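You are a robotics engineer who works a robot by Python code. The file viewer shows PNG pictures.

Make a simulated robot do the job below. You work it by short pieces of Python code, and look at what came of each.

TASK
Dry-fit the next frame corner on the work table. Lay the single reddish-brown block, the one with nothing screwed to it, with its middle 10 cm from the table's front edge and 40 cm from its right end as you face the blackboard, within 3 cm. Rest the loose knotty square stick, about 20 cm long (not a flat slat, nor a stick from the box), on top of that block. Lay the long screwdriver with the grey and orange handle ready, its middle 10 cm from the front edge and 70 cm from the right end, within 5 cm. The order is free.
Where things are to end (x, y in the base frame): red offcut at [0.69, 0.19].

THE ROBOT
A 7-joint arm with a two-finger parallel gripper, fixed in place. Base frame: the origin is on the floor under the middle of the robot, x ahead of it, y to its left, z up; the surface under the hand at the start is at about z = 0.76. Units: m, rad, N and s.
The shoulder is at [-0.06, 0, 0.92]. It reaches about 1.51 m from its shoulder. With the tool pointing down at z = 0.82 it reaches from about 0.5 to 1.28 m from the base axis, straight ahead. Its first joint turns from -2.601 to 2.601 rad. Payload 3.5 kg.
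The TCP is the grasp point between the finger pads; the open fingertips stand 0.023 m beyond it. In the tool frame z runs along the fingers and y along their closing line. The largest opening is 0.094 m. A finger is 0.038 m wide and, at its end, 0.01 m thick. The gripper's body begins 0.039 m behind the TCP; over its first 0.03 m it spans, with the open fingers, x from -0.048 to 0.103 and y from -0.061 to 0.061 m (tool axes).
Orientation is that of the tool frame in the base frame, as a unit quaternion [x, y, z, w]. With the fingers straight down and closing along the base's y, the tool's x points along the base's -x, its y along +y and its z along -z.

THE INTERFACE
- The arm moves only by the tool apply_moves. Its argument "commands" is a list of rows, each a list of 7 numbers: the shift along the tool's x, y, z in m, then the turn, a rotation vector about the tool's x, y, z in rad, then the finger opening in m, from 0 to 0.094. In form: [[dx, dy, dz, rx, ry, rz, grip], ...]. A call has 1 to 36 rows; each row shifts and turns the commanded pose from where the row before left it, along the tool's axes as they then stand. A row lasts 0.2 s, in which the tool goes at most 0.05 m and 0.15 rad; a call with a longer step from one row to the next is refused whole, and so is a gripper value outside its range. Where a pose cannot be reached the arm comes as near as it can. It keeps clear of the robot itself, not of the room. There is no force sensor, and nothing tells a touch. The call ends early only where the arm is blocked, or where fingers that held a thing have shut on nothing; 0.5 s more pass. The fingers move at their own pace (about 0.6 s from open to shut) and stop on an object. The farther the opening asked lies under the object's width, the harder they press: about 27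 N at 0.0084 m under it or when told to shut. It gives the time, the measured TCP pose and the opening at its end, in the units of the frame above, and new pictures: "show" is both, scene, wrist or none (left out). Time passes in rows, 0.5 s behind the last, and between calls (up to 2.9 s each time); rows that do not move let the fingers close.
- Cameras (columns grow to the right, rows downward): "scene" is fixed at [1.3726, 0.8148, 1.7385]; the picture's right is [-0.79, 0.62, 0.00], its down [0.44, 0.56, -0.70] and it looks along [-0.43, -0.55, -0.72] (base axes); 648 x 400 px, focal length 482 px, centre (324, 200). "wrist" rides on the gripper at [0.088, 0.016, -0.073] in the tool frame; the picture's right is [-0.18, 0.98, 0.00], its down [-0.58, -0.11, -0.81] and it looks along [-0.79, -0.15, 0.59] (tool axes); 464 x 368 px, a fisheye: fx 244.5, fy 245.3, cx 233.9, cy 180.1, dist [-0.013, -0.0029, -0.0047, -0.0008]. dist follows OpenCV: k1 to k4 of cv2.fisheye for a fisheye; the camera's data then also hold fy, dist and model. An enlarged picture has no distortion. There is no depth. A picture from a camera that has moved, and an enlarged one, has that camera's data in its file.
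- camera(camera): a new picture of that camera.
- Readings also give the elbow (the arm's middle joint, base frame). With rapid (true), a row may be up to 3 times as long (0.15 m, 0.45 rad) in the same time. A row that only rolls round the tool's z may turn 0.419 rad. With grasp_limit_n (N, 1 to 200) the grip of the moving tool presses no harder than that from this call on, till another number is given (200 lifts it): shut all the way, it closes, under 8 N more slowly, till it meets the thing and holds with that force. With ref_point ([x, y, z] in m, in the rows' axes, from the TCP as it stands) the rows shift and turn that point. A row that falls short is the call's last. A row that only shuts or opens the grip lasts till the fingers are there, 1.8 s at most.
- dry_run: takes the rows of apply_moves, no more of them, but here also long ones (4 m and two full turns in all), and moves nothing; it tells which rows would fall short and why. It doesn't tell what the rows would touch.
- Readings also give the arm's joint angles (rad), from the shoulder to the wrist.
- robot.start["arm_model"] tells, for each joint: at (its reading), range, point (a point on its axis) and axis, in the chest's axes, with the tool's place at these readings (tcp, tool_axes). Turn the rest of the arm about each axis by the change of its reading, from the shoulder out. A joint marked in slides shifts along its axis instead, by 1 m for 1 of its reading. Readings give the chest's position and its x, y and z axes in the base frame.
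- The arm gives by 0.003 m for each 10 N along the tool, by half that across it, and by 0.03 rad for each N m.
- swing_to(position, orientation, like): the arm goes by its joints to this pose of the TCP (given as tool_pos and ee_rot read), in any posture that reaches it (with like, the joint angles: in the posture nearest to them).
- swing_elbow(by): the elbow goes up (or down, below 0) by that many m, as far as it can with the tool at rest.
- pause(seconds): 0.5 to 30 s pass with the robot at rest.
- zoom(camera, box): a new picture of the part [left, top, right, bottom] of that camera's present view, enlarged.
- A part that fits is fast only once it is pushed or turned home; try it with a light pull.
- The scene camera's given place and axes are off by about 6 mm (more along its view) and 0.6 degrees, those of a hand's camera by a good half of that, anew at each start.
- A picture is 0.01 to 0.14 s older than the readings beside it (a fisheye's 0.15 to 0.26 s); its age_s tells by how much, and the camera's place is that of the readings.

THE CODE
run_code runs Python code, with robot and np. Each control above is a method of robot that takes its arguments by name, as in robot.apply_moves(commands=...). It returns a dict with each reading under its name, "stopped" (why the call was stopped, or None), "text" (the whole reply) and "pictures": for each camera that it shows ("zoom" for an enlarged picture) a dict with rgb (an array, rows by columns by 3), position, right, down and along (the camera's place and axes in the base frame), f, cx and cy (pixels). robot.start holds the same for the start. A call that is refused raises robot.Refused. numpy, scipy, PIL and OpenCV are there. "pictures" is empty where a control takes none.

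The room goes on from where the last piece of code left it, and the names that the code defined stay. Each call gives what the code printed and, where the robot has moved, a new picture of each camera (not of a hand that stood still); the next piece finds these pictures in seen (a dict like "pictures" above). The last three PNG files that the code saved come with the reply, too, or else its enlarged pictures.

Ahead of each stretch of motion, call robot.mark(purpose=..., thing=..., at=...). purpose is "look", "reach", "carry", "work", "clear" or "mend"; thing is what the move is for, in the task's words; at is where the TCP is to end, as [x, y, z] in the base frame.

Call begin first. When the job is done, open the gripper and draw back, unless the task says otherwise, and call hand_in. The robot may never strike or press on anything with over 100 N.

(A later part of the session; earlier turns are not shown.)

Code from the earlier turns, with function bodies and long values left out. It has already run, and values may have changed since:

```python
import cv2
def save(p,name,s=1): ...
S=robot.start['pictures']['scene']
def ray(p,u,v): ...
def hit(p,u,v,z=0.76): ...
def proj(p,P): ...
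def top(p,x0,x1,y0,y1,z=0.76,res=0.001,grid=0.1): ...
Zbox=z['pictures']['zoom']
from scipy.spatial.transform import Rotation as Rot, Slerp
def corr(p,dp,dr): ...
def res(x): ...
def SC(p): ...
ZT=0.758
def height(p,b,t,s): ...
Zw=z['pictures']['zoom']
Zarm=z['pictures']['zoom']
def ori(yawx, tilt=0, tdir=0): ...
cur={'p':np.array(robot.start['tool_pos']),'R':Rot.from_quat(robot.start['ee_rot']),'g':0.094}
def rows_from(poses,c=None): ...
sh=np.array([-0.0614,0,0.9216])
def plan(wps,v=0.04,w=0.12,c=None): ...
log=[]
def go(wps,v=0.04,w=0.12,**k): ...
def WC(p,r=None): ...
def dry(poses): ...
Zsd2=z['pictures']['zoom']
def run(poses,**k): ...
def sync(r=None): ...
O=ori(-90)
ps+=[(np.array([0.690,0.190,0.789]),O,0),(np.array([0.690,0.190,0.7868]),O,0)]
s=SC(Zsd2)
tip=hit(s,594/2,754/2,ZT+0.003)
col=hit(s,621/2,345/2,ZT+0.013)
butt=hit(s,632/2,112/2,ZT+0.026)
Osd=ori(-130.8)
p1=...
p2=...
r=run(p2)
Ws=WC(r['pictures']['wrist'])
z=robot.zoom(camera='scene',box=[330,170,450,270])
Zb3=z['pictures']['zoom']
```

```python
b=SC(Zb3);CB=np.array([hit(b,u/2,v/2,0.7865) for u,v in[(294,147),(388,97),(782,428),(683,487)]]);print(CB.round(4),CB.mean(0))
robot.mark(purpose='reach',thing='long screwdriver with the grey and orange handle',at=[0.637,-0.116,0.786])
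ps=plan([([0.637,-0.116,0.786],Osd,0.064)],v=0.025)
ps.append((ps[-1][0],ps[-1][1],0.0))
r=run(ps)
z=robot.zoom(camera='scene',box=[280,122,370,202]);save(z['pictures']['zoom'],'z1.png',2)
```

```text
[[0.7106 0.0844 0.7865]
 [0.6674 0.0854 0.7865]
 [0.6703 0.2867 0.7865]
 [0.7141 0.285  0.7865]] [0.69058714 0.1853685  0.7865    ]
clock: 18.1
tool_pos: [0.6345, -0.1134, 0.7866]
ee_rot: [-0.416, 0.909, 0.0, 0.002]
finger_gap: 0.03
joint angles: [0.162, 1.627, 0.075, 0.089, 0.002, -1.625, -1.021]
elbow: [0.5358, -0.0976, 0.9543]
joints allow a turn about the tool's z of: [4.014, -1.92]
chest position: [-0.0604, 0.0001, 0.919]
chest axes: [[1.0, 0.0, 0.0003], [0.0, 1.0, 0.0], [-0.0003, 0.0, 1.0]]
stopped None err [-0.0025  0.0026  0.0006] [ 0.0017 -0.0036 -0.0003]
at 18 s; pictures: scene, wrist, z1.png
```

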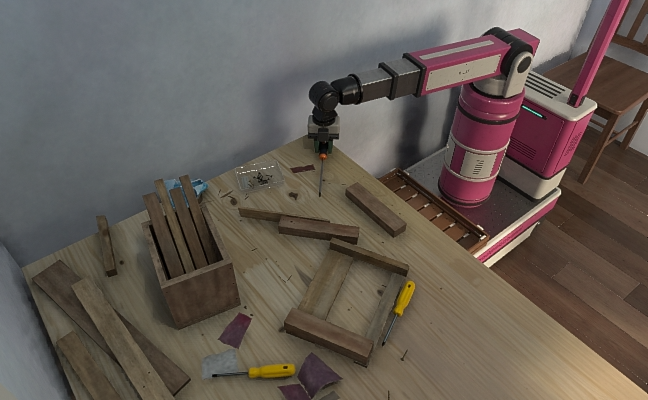

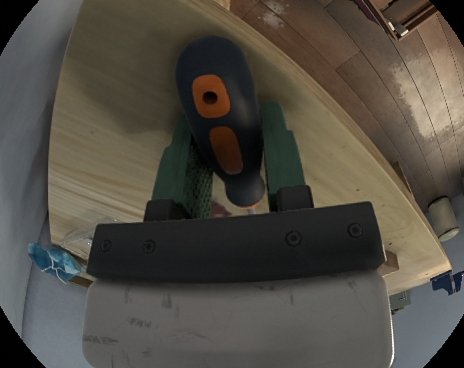

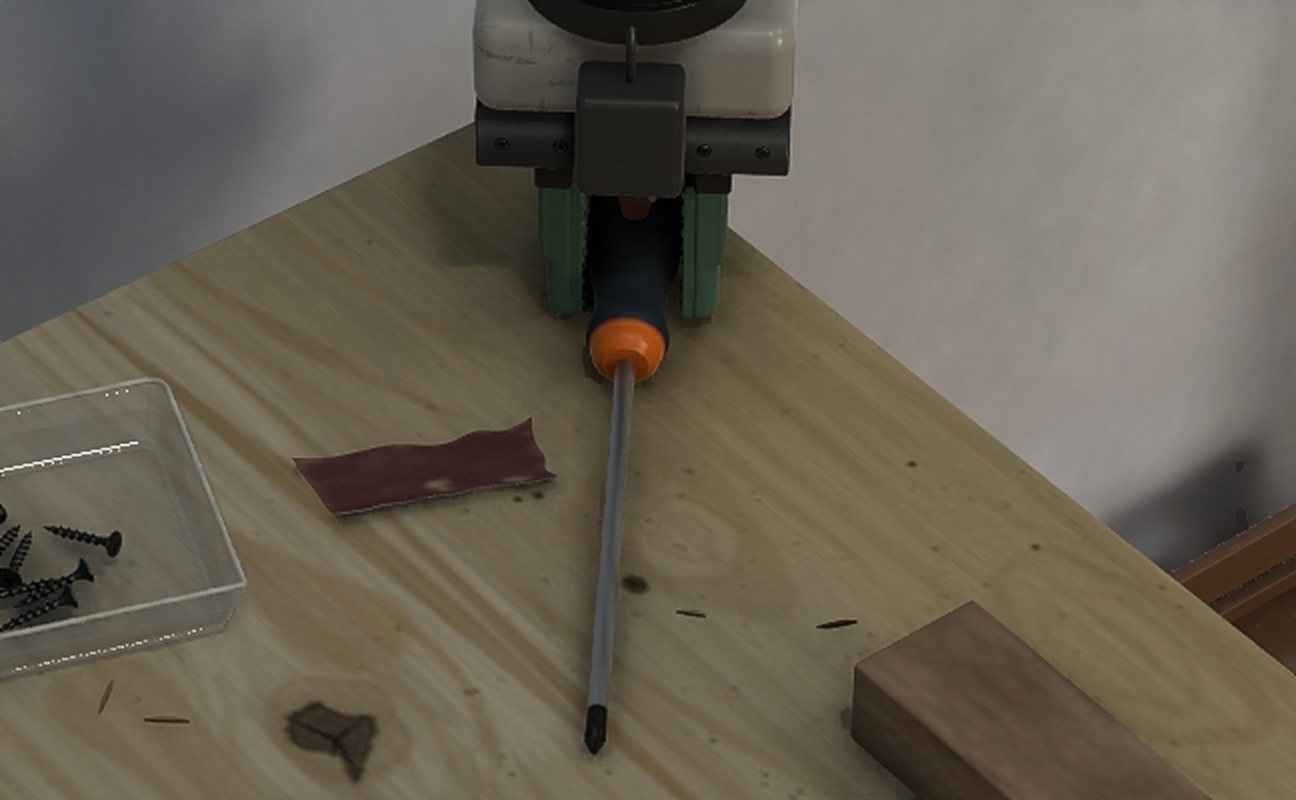

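```python
robot.mark(purpose='carry',thing='long screwdriver with the grey and orange handle',at=[0.690,0.415,0.785])
ps=plan([([0.638,-0.108,0.85],ori(-128),0),([0.668,0.10,0.885],ori(-97),0),([0.688,0.385,0.85],O,0),([0.690,0.415,0.796],O,0)])
ps+=[(np.array([0.690,0.415,0.789]),O,0),(np.array([0.690,0.415,0.785]),O,0)]
r=run(ps)
z=robot.zoom(camera='scene',box=[395,220,525,335]);save(z['pictures']['zoom'],'z1.png',2)
```

```text
clock: 22.5
tool_pos: [0.6887, 0.4173, 0.7857]
ee_rot: [-0.705, 0.71, 0.0, 0.002]
finger_gap: 0.03
joint angles: [-0.508, 1.618, 0.154, 0.164, 0.002, -1.614, -1.056]
elbow: [0.6018, 0.3683, 0.954]
joints allow a turn about the tool's z of: [4.014, -1.92]
chest position: [-0.0604, 0.0009, 0.919]
chest axes: [[1.0, 0.0001, 0.0003], [-0.0001, 1.0, -0.0009], [-0.0003, 0.0009, 1.0]]
stopped None err [-0.0013  0.0023  0.0007] [ 0.0028 -0.0028 -0.0071]
at 23 s; pictures: scene, wrist, z1.png
```

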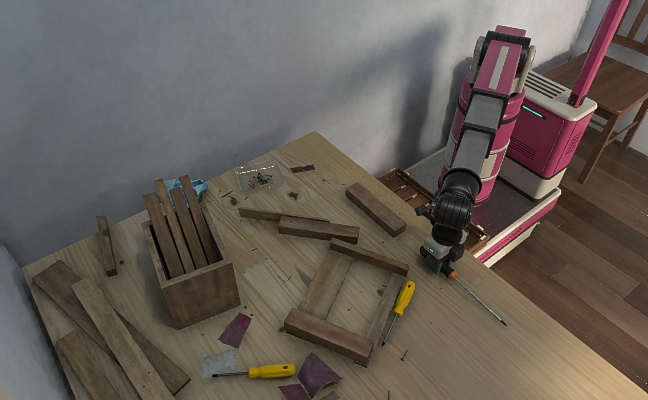

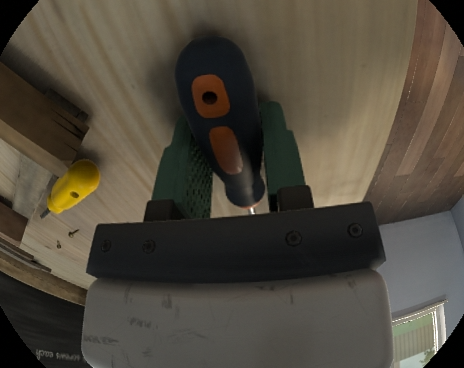

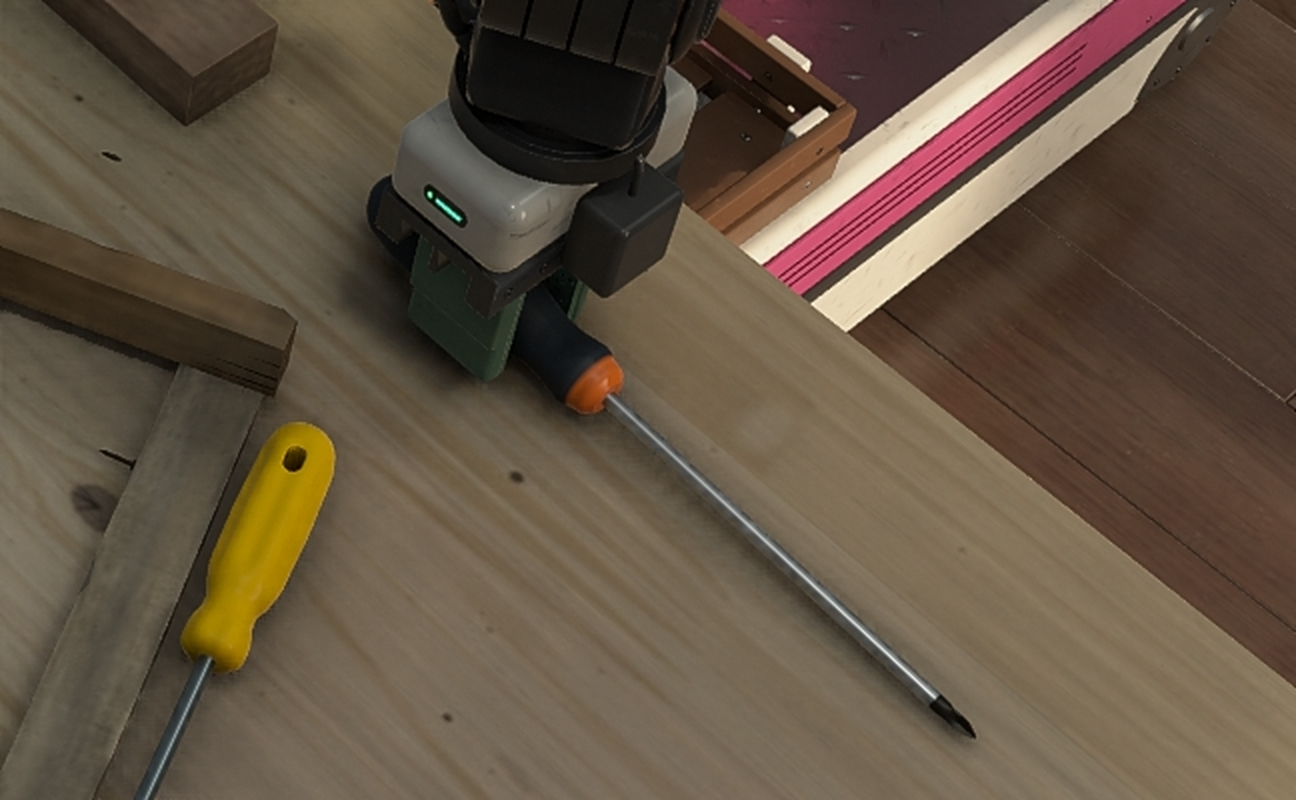

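```python
w=WC(Zw,robot.start); s=SC(Zbox)
def edgehit(a,b,c):
    n=np.cross(ray(w,a[0]/2,a[1]/2),ray(w,b[0]/2,b[1]/2)); d=ray(s,c[0]/2.5,c[1]/2.5)
    return s['position']+d*((w['position']-s['position'])@n)/(d@n)
T=[edgehit((598,443),(335,632),(800,83)),edgehit((678,443),(447,620),(749,96)),edgehit((843,446),(632,604),(606,118)),edgehit((925,460),(757,594),(539,204))]
Ost=ori(-103.8,14,-13.8)
P=np.array([1.3155,-0.151,0.79]);wr=P-Ost.apply([0,0,0.172]);u=(wr-sh)/np.linalg.norm(wr-sh)
for t in T:
    d=t-sh; print(t.round(3),(d-(d@u)*u).round(3))
print(wr)
a=SC(Zarm)
for P,px in(([0.7509,0.1463,1.2154],240),([0.8427,0.1644,1.246],250)):
    print(px/2/a['f']*((np.array(P)-a['position'])@a['along']))
```

```text
[ 1.105 -0.022  0.986] [0.01  0.1   0.034]
[ 1.126 -0.025  0.988] [0.01  0.099 0.035]
[ 1.177 -0.047  0.989] [0.008 0.083 0.035]
[ 1.214 -0.033  0.975] [0.01 0.1  0.02]
[ 1.27509055 -0.14107449  0.95689086]
0.09447038083024452
0.09141459065243739
at 23 s; pictures: none, as the robot has not moved
```

```python
p1=[(np.array([0.690,0.415,0.785]),O,0.034),(np.array([0.690,0.415,0.785]),O,0.052),(np.array([0.690,0.415,0.805]),O,0.052),(np.array([0.691,0.411,0.835]),O,0.052)]
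P=np.array([1.315,-0.153,0.79]); pre=P-Ost.apply([0,0,0.045])
p2=plan([([0.765,0.17,0.89],ori(-95,3,-13.8),0.052),([0.92,-0.11,0.90],ori(-101,8,-13.8),0.052),([1.10,-0.152,0.895],ori(-103.8,12,-13.8),0.052),([1.26,-0.155,0.875],Ost,0.052),(pre,Ost,0.052)],c=dict(p=p1[-1][0],R=O,g=0.052))
print(len(p2),dry(p1+p2))
def clear(ps):
    o=[]
    for p,R,g in ps:
        wr=p-R.apply([0,0,0.172]);L=np.linalg.norm(wr-sh);u=(wr-sh)/L
        o.append(min(np.linalg.norm(t-sh-min((t-sh)@u,L)*u) for t in T))
    return np.round(o,3)
print(clear(p2))
assert clear(p2).min()>0.078
robot.mark(purpose='clear',thing='long screwdriver with the grey and orange handle',at=[0.691,0.411,0.835])
r=run(p1)
robot.mark(purpose='reach',thing='loose knotty square stick',at=list(P))
r=run(p2)
Wk=WC(r['pictures']['wrist']);save(Wk,'w.png',2.5)
save(top(Wk,1.22,1.42,-0.28,0.02,z=0.7815,res=0.0003,grid=0.02),'t.png')
z=robot.zoom(camera='scene',box=[60,130,230,290]);Zk=z['pictures']['zoom'];save(Zk,'z1.png',2)
```

```text
27 every row is in reach
[0.587 0.563 0.532 0.503 0.474 0.445 0.417 0.39  0.363 0.338 0.315 0.295
 0.278 0.264 0.249 0.232 0.211 0.189 0.168 0.153 0.144 0.128 0.117 0.108
 0.097 0.087 0.084]
clock: 24.5
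tool_pos: [0.6887, 0.4121, 0.8366]
ee_rot: [-0.705, 0.71, 0.0, 0.001]
finger_gap: 0.0523
joint angles: [-0.501, 1.676, 0.154, 0.166, 0.0, -1.672, -1.063]
elbow: [0.6012, 0.3632, 0.9994]
joints allow a turn about the tool's z of: [4.014, -1.92]
chest position: [-0.0604, 0.0009, 0.919]
chest axes: [[1.0, 0.0, 0.0002], [0.0, 1.0, -0.0009], [-0.0002, 0.0009, 1.0]]
stopped None err [-0.0023  0.0011  0.0016] [ 0.0014 -0.0014 -0.0071]
clock: 30.3
tool_pos: [1.3002, -0.1513, 0.8361]
ee_rot: [-0.611, 0.782, -0.097, 0.074]
finger_gap: 0.0523
joint angles: [0.106, 1.634, 0.391, 0.4, -0.037, -1.388, -1.429]
elbow: [1.1609, -0.1317, 0.9985]
joints allow a turn about the tool's z of: [4.363, -1.571]
chest position: [-0.0601, 0.0001, 0.919]
chest axes: [[1.0, 0.0, -0.0001], [0.0, 1.0, 0.0], [0.0001, 0.0, 1.0]]
stopped None err [-0.0042 -0.0009  0.0024] [-0.0028  0.0004 -0.0038]
at 30 s; pictures: scene, wrist, w.png, t.png, z1.png
```

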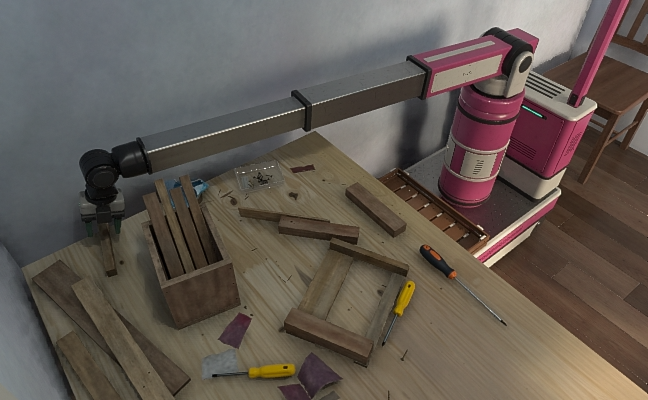

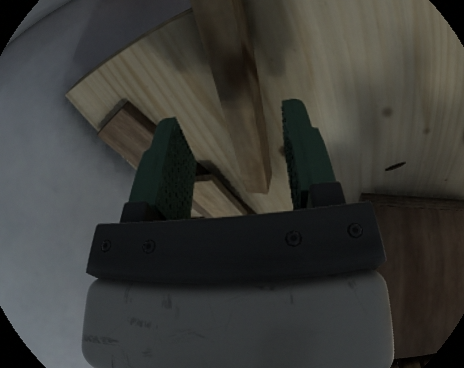

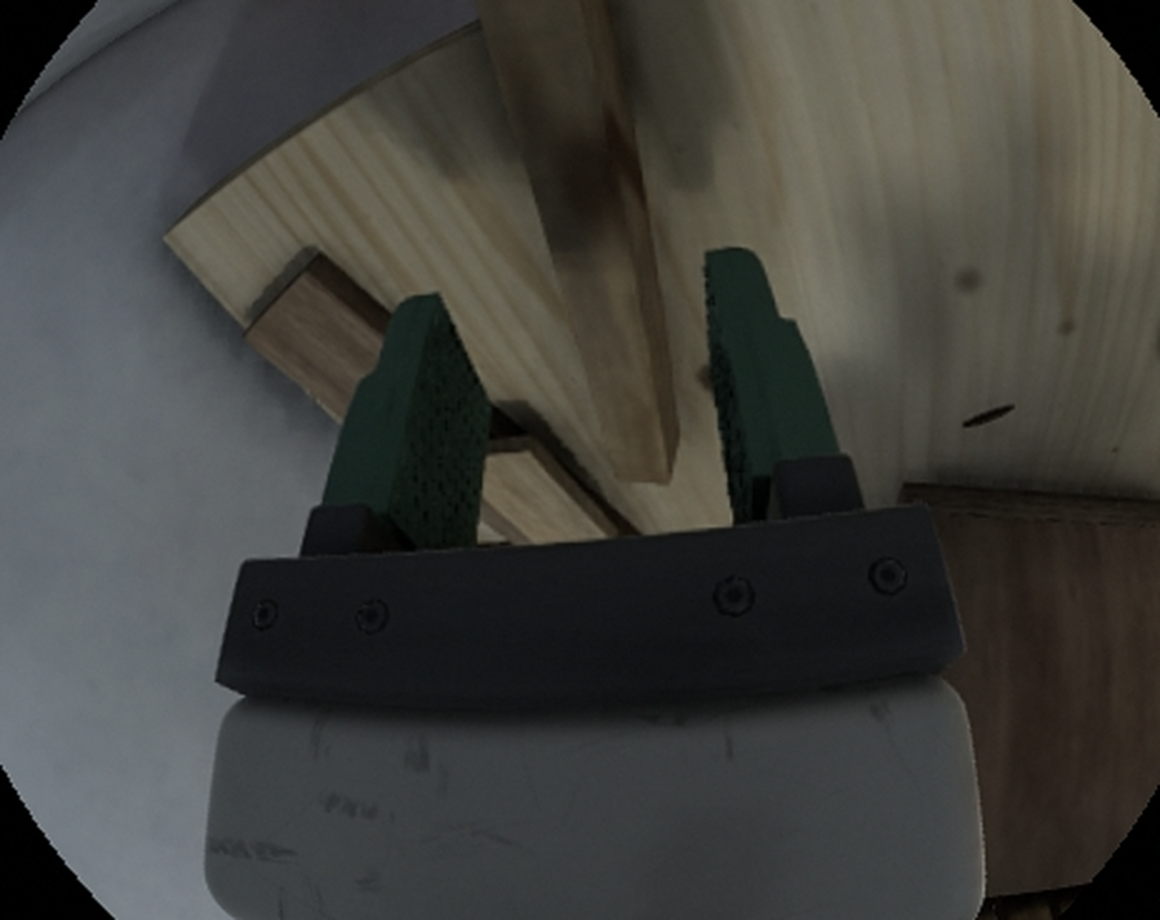

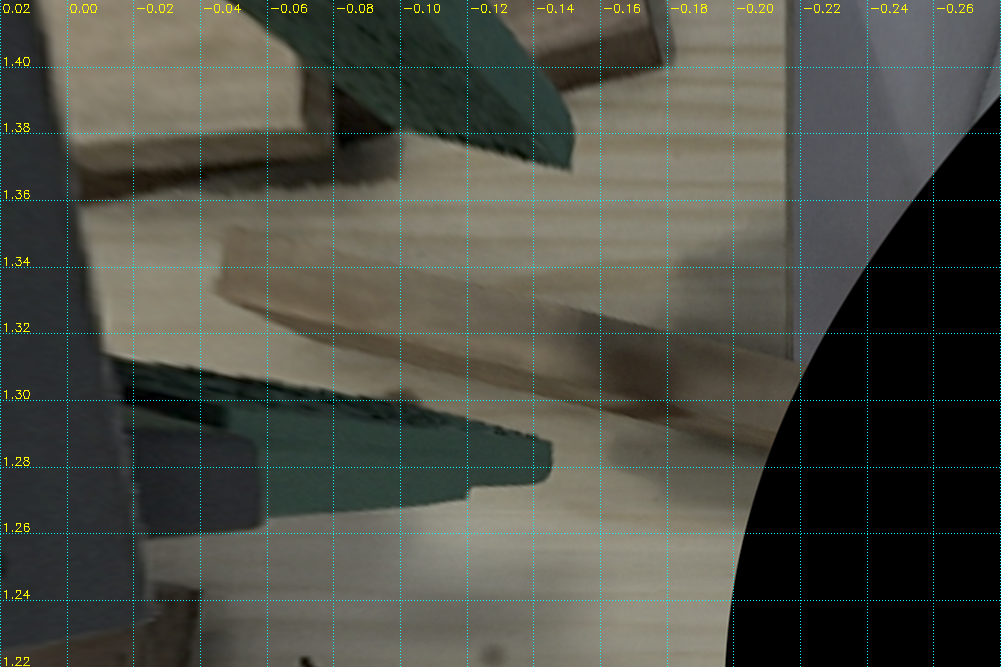

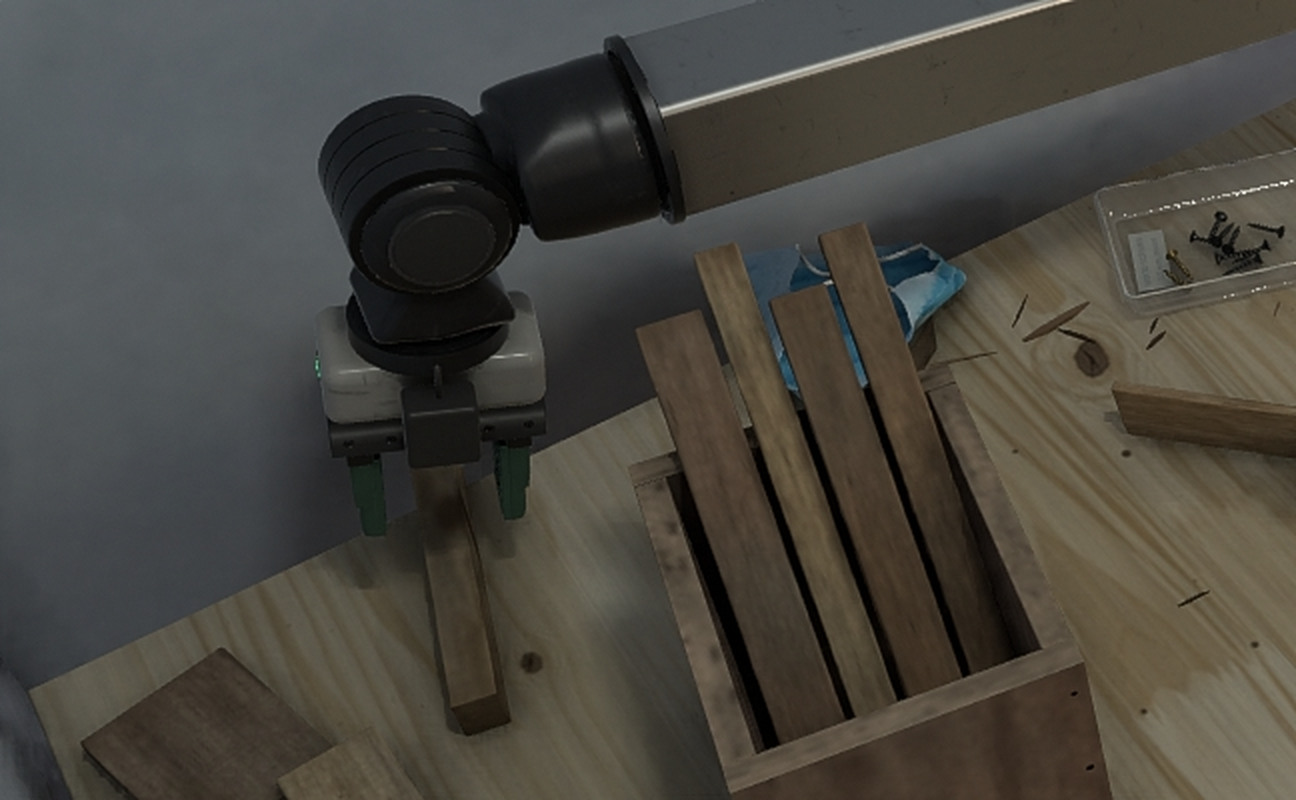

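```python
P=np.array([1.3135,-0.153,0.791])
robot.mark(purpose='reach',thing='loose knotty square stick',at=list(P))
ps=plan([(P,Ost,0.042)],v=0.02)
ps+=[(P,Ost,0.030),(P,Ost,0.0)]
r=run(ps)
save(r['pictures']['wrist'],'w.png',2.5)
z=robot.zoom(camera='scene',box=[65,205,165,285]);Zk2=z['pictures']['zoom'];save(Zk2,'z1.png',2)
```

```text
clock: 32.2
tool_pos: [1.3106, -0.1537, 0.7932]
ee_rot: [-0.611, 0.782, -0.097, 0.074]
finger_gap: 0.021
joint angles: [0.106, 1.602, 0.394, 0.403, -0.037, -1.356, -1.428]
elbow: [1.1725, -0.1329, 0.9559]
joints allow a turn about the tool's z of: [4.363, -1.571]
chest position: [-0.0601, 0.0001, 0.919]
chest axes: [[1.0, 0.0, -0.0001], [0.0, 1.0, 0.0], [0.0001, 0.0, 1.0]]
stopped None err [-0.0029 -0.0007  0.0022] [-0.0028  0.0004 -0.0038]
at 32 s; pictures: scene, wrist, w.png, z1.png
```

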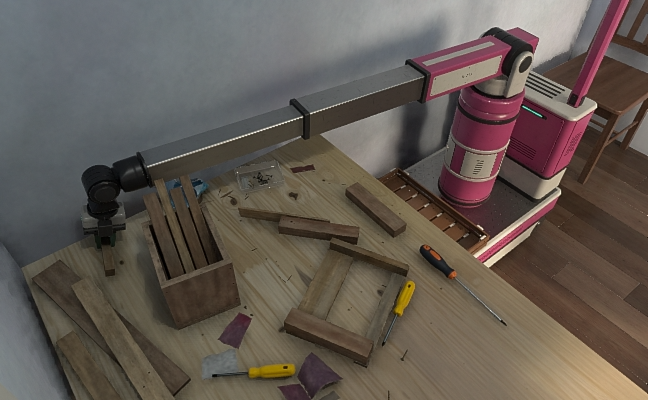

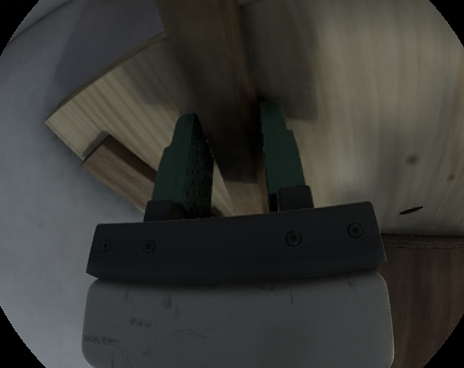

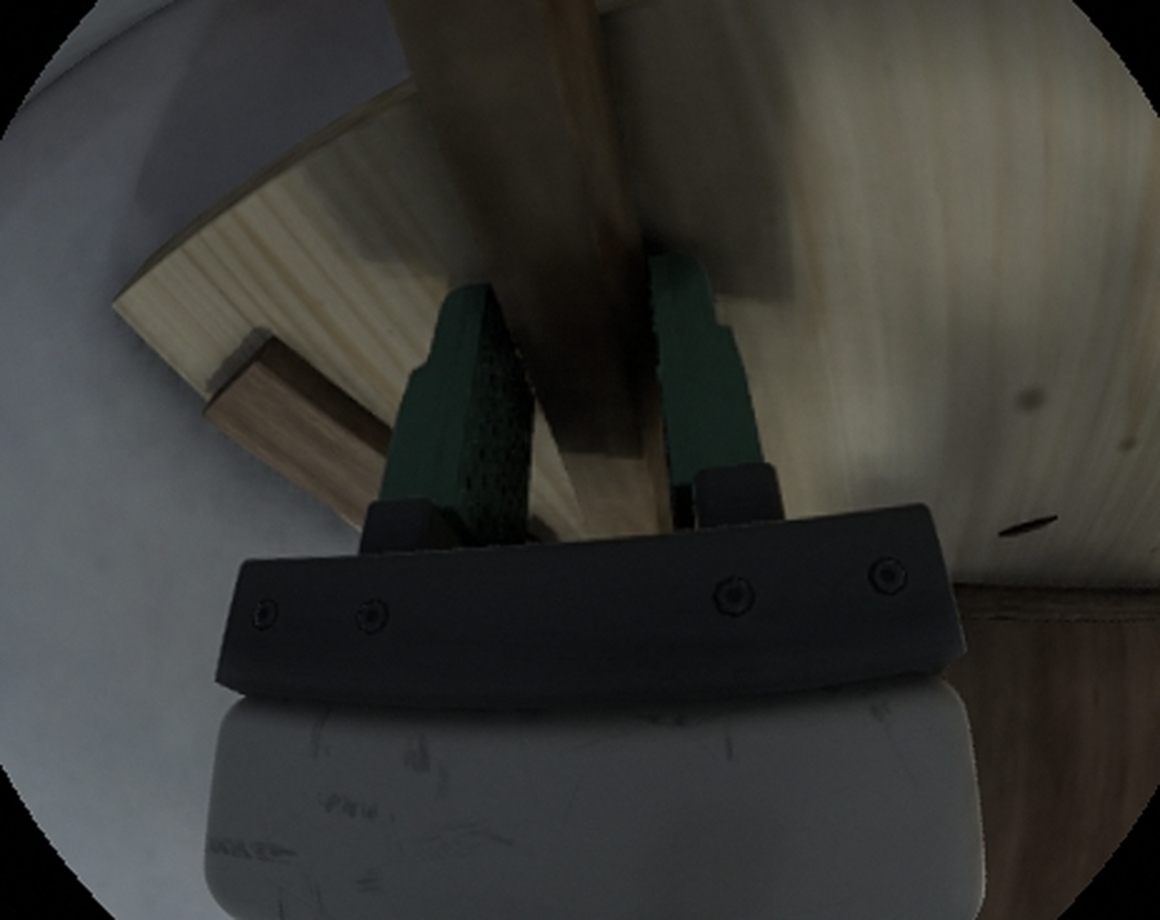

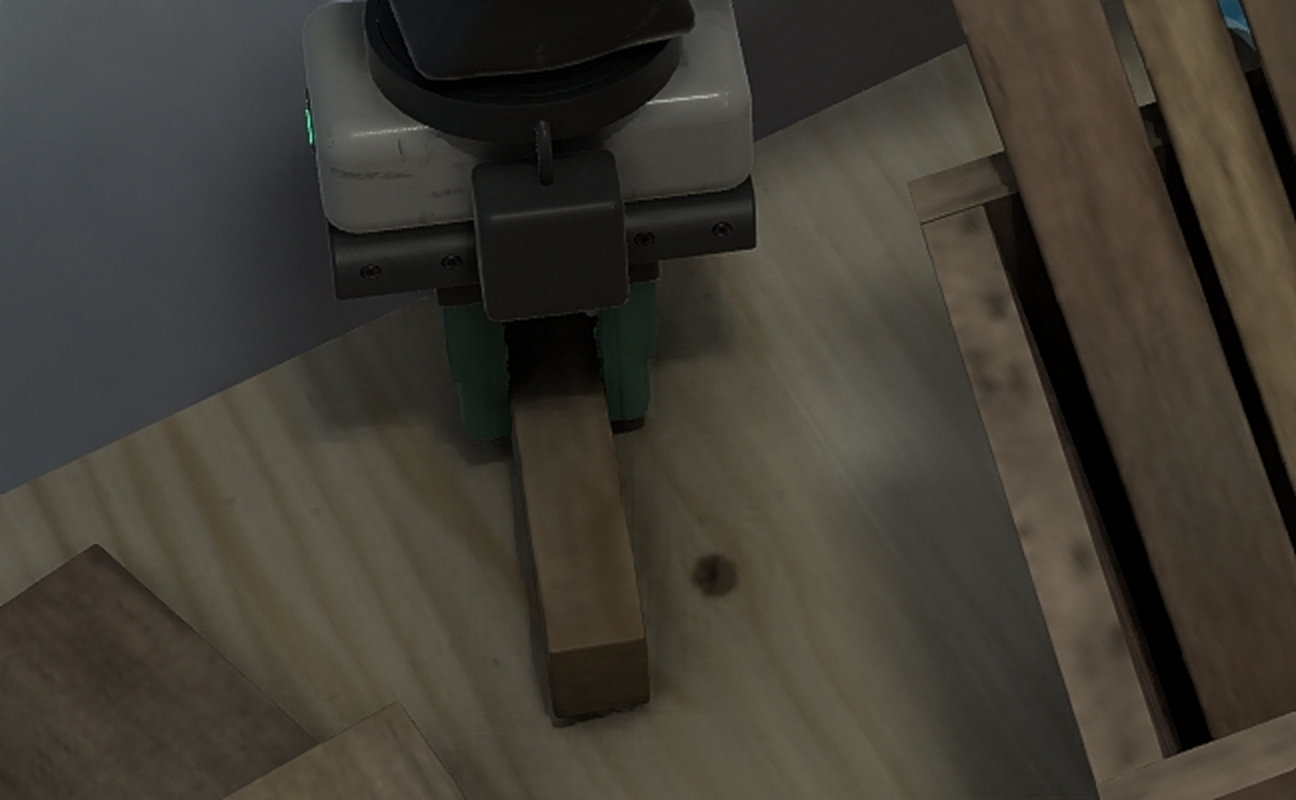

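```python
Op=ori(-90.7)
ps=plan([([1.297,-0.156,0.84],Ost,0),([1.24,-0.166,0.885],ori(-103,13,-13.8),0),([1.08,-0.158,0.90],ori(-100,9,-13.8),0),([0.92,-0.10,0.90],ori(-96,5,-13.8),0),([0.715,0.16,0.88],Op,0),([0.691,0.187,0.842],Op,0)])
print(len(ps),clear(ps))
robot.mark(purpose='carry',thing='loose knotty square stick',at=[0.691,0.187,0.82])
r=run(ps)
Wp=WC(r['pictures']['wrist']);save(Wp,'w.png',2.5)
save(top(Wp,0.57,0.8,0.05,0.35,z=0.7875,res=0.0003,grid=0.02),'t.png')
z=robot.zoom(camera='scene',box=[325,163,433,243]);Zp=z['pictures']['zoom'];save(Zp,'z1.png',2)
```

```text
23 [0.088 0.09  0.105 0.122 0.13  0.141 0.156 0.163 0.174 0.188 0.205 0.224
 0.243 0.262 0.284 0.307 0.334 0.362 0.39  0.418 0.444 0.458 0.465]
clock: 37.2
tool_pos: [0.6871, 0.1873, 0.8441]
ee_rot: [-0.701, 0.713, -0.003, 0.002]
finger_gap: 0.021
joint angles: [-0.246, 1.696, 0.115, 0.12, -0.002, -1.689, -1.307]
elbow: [0.5873, 0.1664, 1.0019]
joints allow a turn about the tool's z of: [4.189, -1.571]
chest position: [-0.0604, 0.0006, 0.919]
chest axes: [[1.0, 0.0, 0.0002], [0.0, 1.0, -0.0005], [-0.0002, 0.0005, 1.0]]
stopped None err [-0.0039  0.0003  0.0021] [-0.0015 -0.0071 -0.0048]
at 37 s; pictures: scene, wrist, w.png, t.png, z1.png
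```

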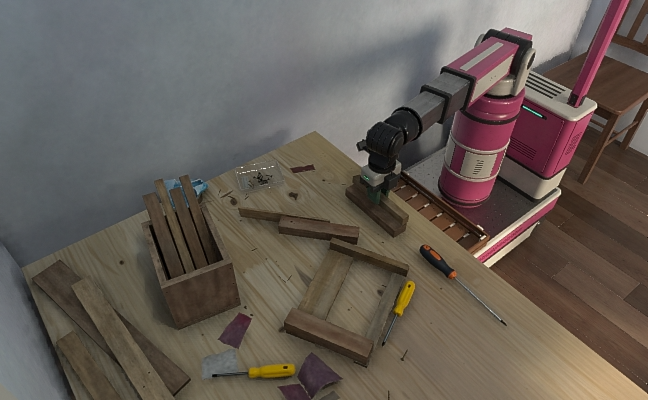

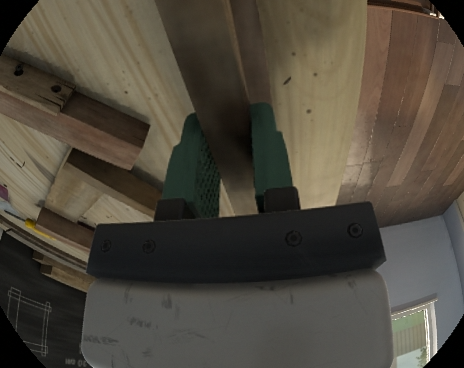

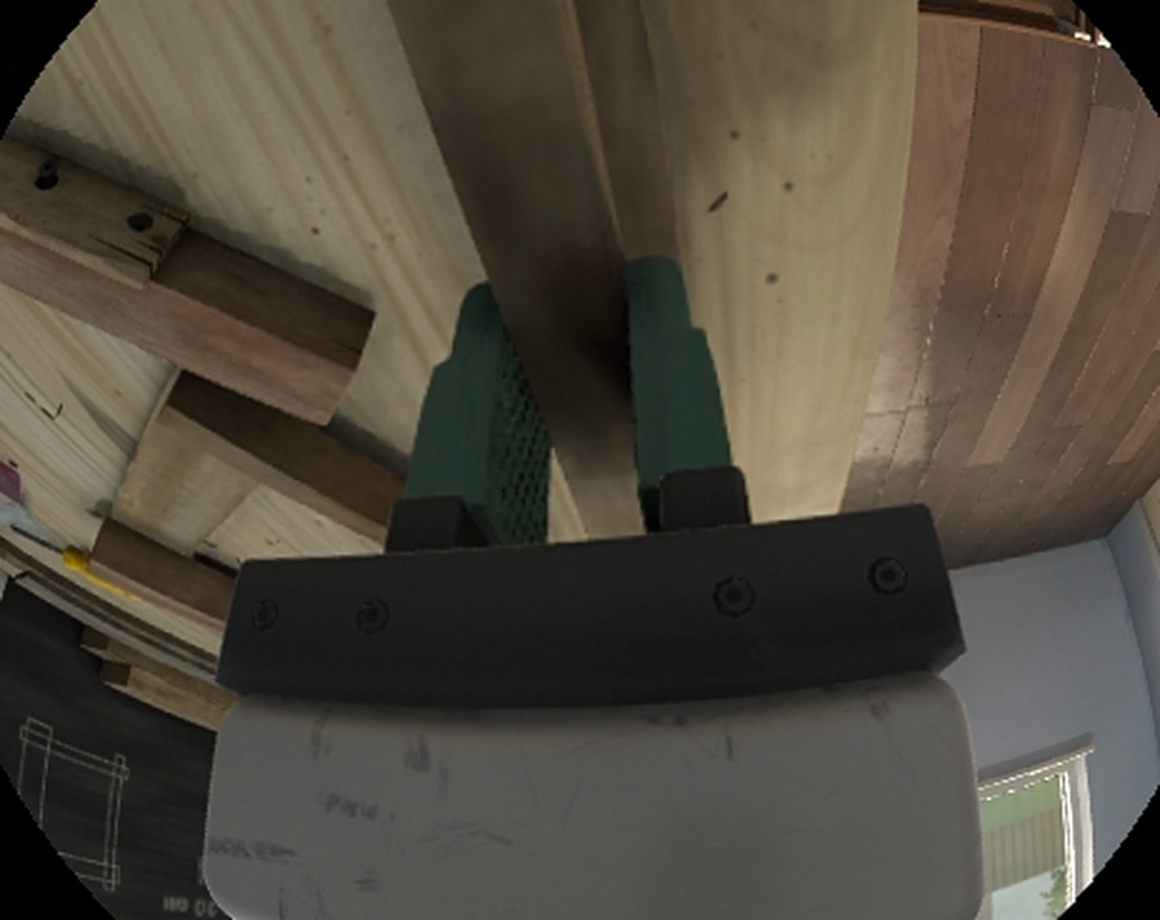

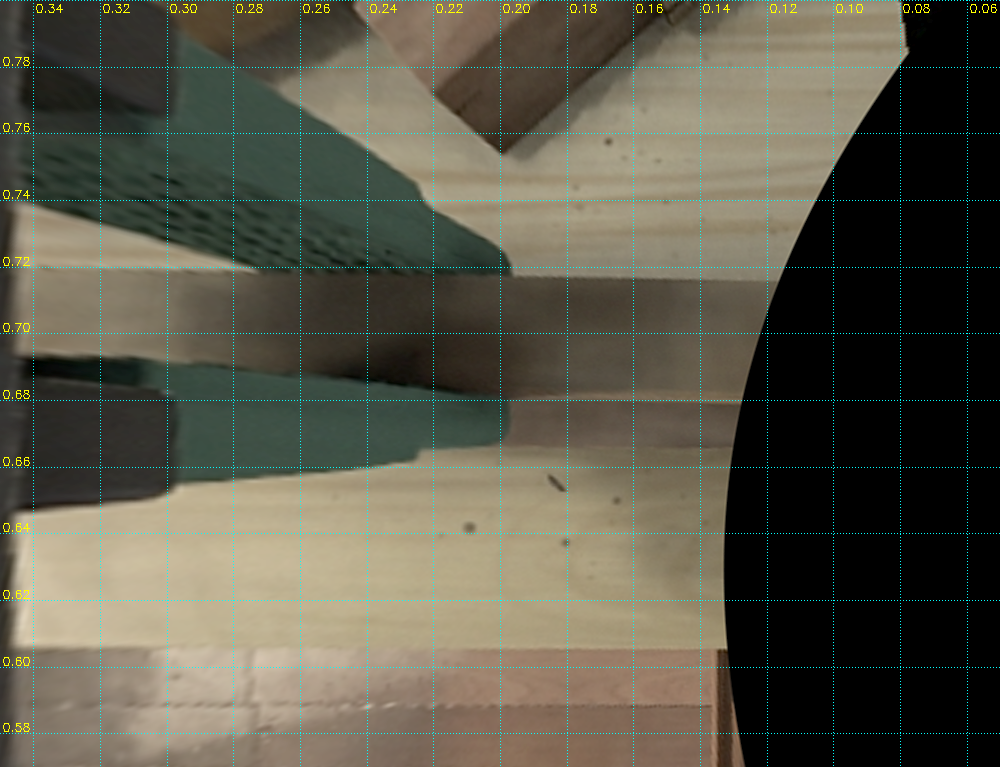

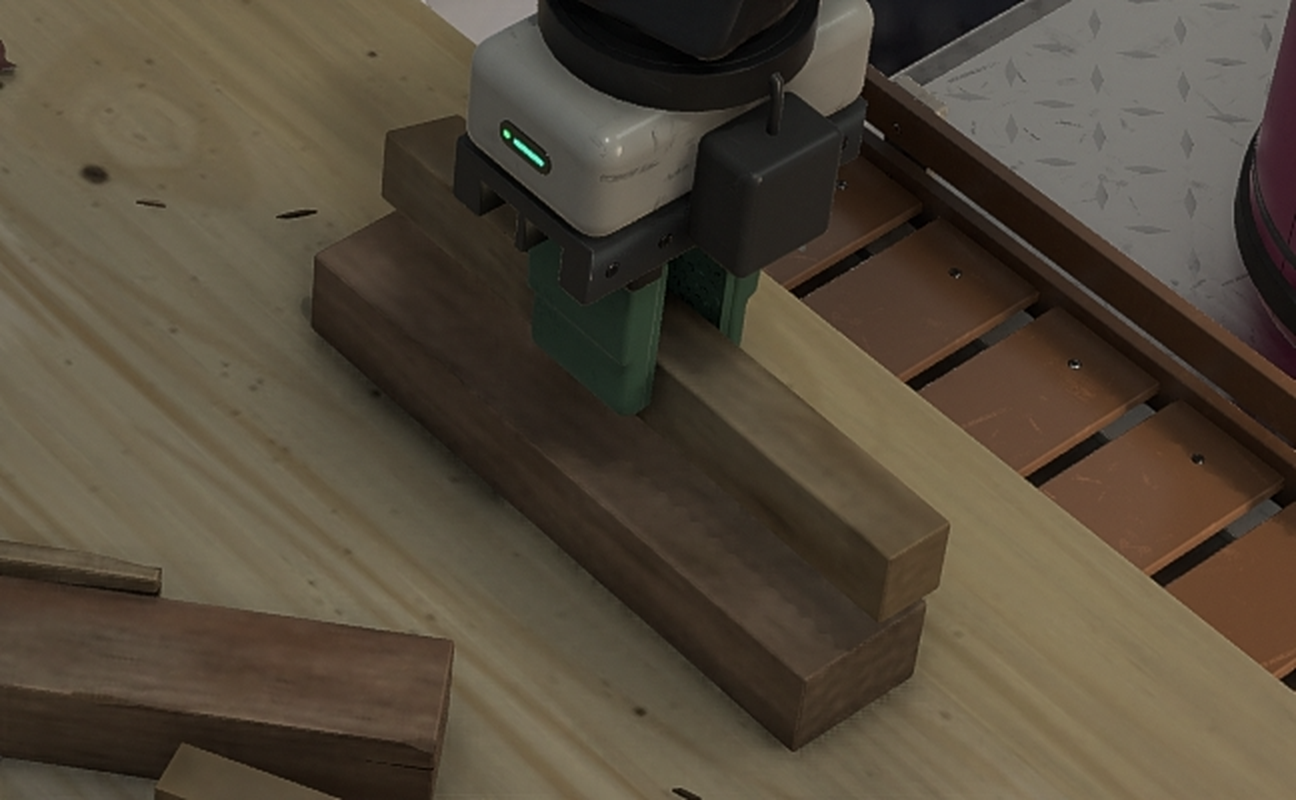

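```python
robot.mark(purpose='carry',thing='loose knotty square stick',at=[0.690,0.187,0.82])
r=run([(np.array([0.6925,0.187,z]),Op,0) for z in (0.832,0.823,0.818)])
z=robot.zoom(camera='scene',box=[325,163,433,243]);Zp2=z['pictures']['zoom'];save(Zp2,'z1.png',2)
```

```text
clock: 38.1
tool_pos: [0.689, 0.1897, 0.8219]
ee_rot: [-0.701, 0.713, -0.004, 0.0]
finger_gap: 0.021
joint angles: [-0.248, 1.667, 0.115, 0.122, -0.007, -1.665, -1.306]
elbow: [0.5944, 0.1637, 0.9844]
joints allow a turn about the tool's z of: [4.189, -1.571]
chest position: [-0.0605, 0.0006, 0.919]
chest axes: [[1.0, 0.0, 0.0003], [0.0, 1.0, -0.0005], [-0.0003, 0.0005, 1.0]]
stopped None err [-0.0035  0.0027  0.0039] [-0.0057 -0.0056 -0.0048]
at 38 s; pictures: scene, wrist, z1.png
```

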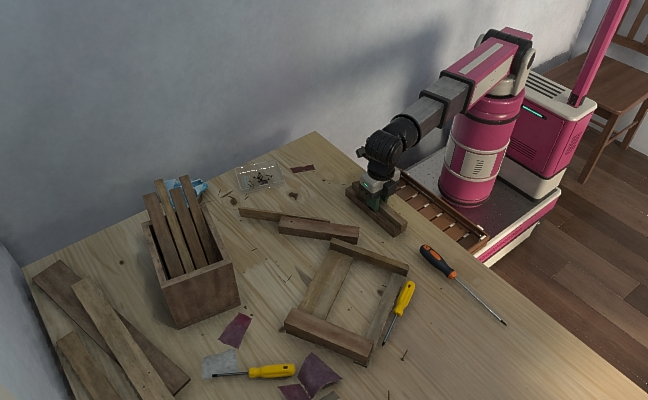

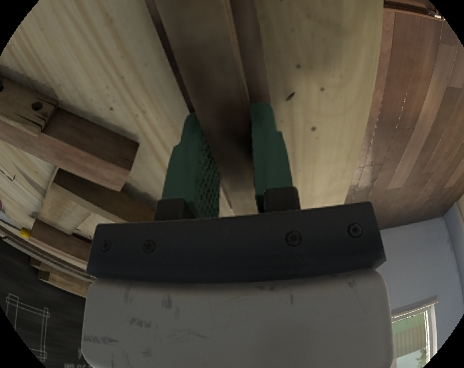

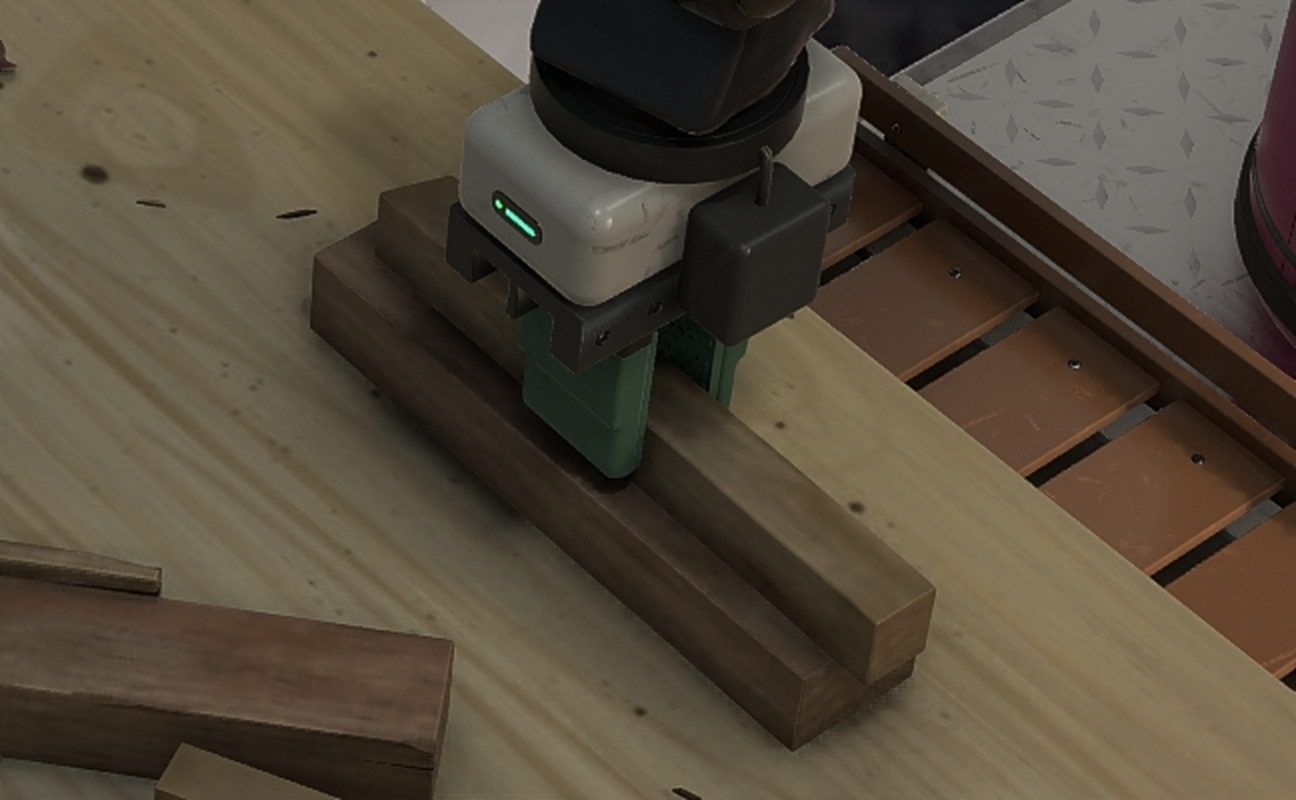

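```python
robot.mark(purpose='clear',thing='loose knotty square stick',at=[0.685,0.18,0.94])
q=np.array([0.6925,0.187,0.817])
ps=[(q,Op,0),(q,Op,0.026),(q,Op,0.05)]+plan([([0.6925,0.187,0.86],Op,0.07),([0.685,0.18,0.94],Op,0.094)],c=dict(p=q,R=Op,g=0.05))
r=run(ps)
z=robot.zoom(camera='scene',box=[325,163,433,243]);Zf=z['pictures']['zoom'];save(Zf,'z1.png',2)
Sf=robot.camera(camera='scene')['pictures']['scene']
save(top(SC(Sf),0.5,1.5,-0.3,0.85,z=ZT),'t.png')
d=np.abs(cv2.GaussianBlur(Sf['rgb'],(3,3),0).astype(int)-cv2.GaussianBlur(S['rgb'],(3,3),0).astype(int))
save(np.clip(d*4,0,255).astype(np.uint8),'d.png',2)
```

```text
clock: 40.9
tool_pos: [0.681, 0.1835, 0.9402]
ee_rot: [-0.701, 0.714, -0.002, -0.002]
finger_gap: 0.094
joint angles: [-0.243, 1.817, 0.12, 0.127, -0.005, -1.819, -1.311]
elbow: [0.588, 0.16, 1.088]
joints allow a turn about the tool's z of: [4.189, -1.571]
chest position: [-0.0604, 0.0006, 0.919]
chest axes: [[1.0, 0.0, 0.0002], [0.0, 1.0, -0.0005], [-0.0002, 0.0005, 1.0]]
stopped None err [-0.004   0.0035  0.0002] [-0.0057  0.     -0.0062]
at 41 s; pictures: scene, wrist, z1.png, t.png, d.png
```

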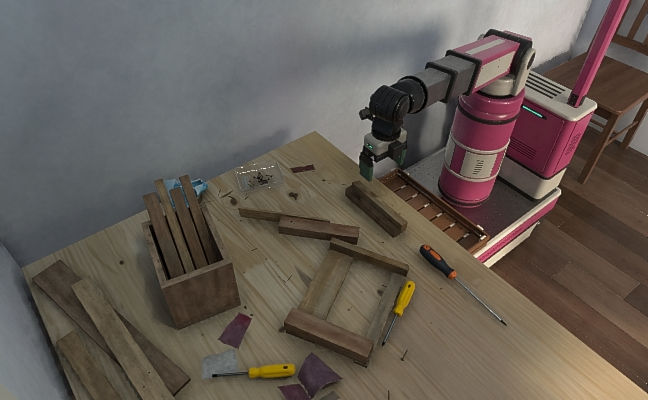

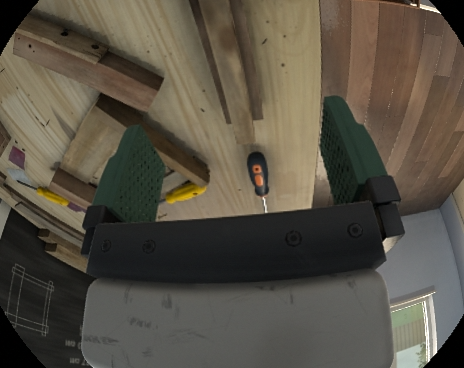

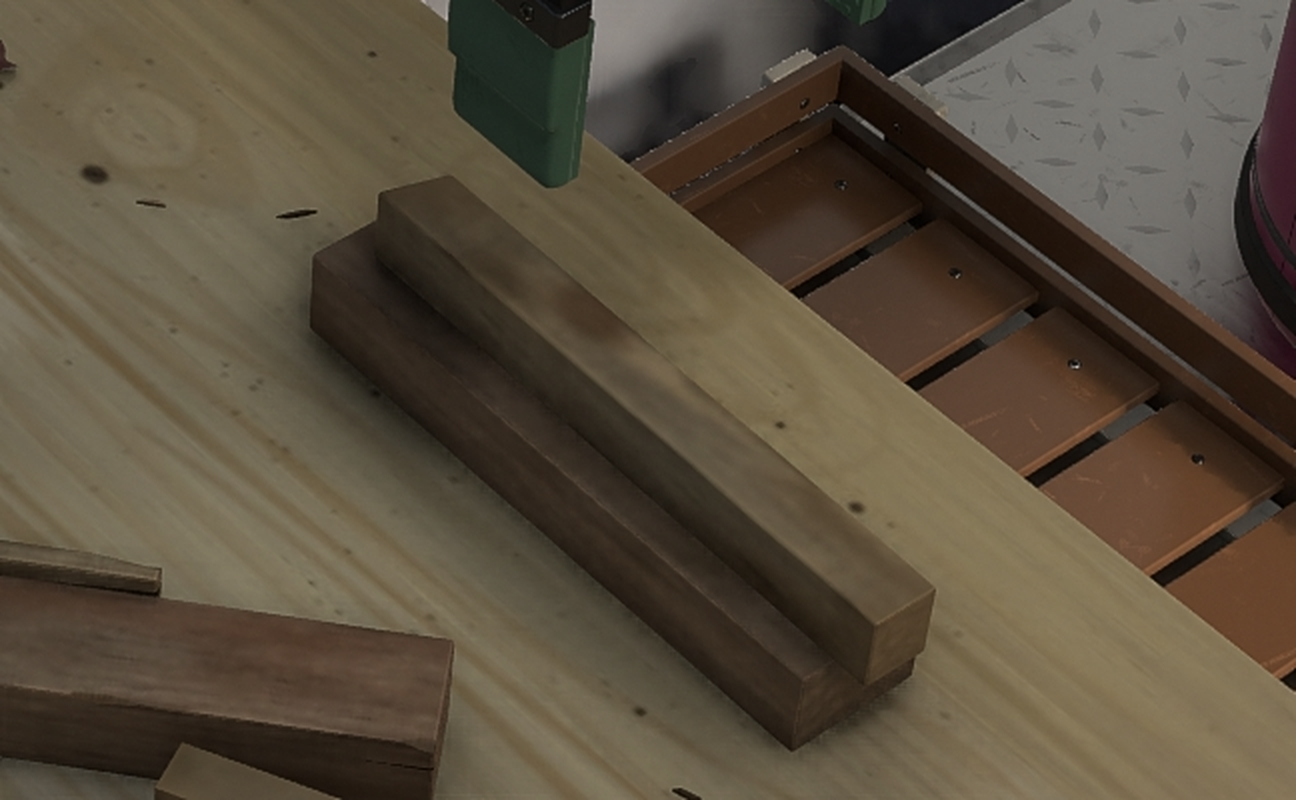

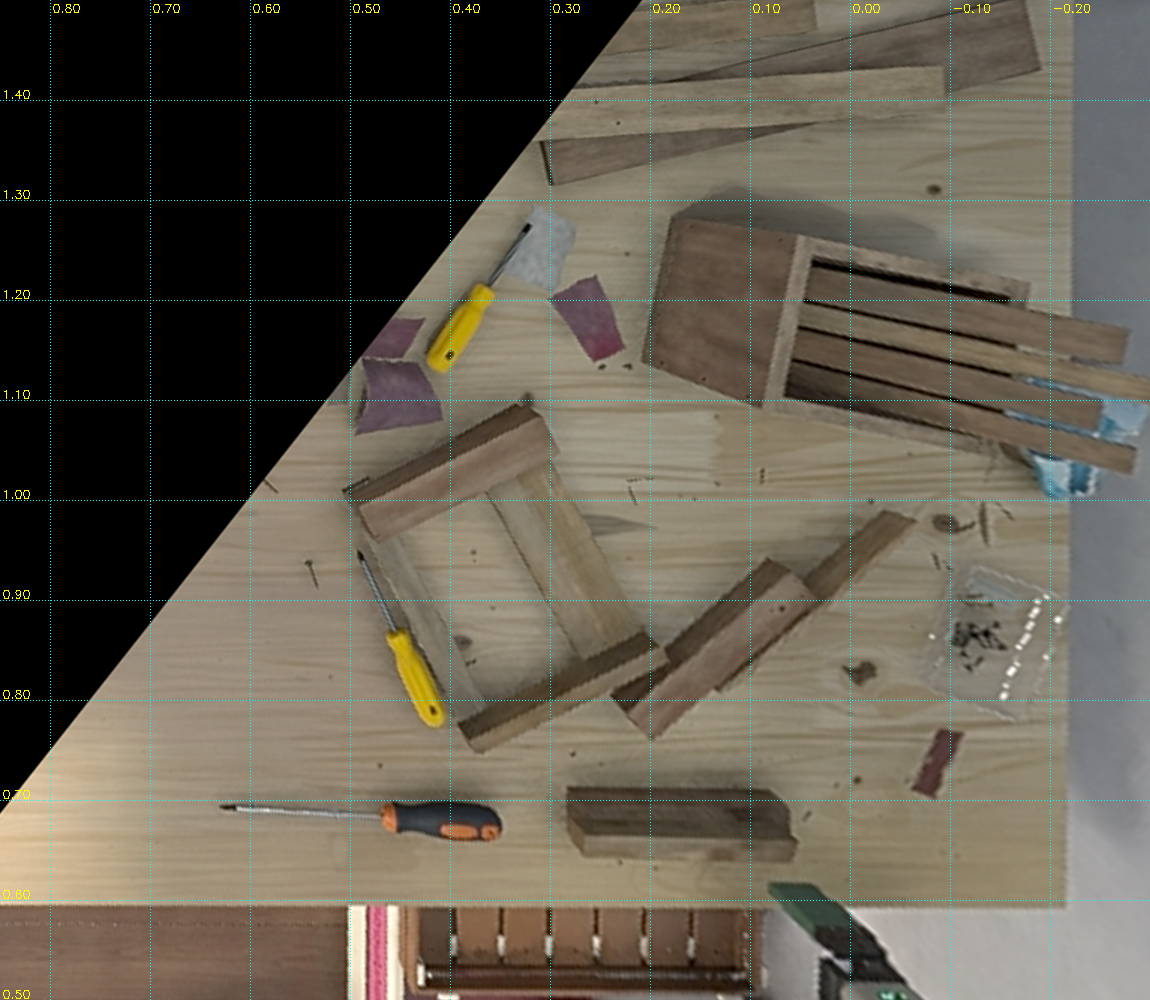

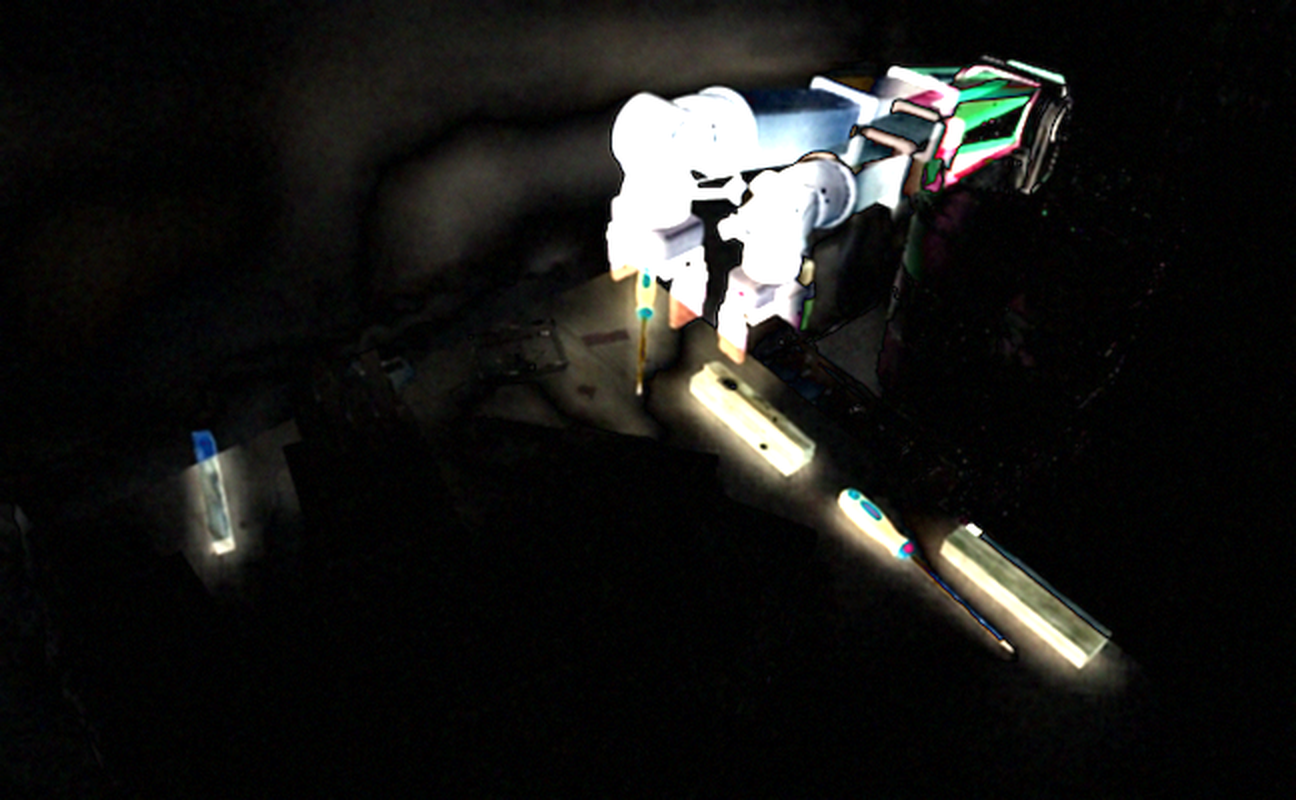

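Request:
hand_in()

```text
Handed in.
```

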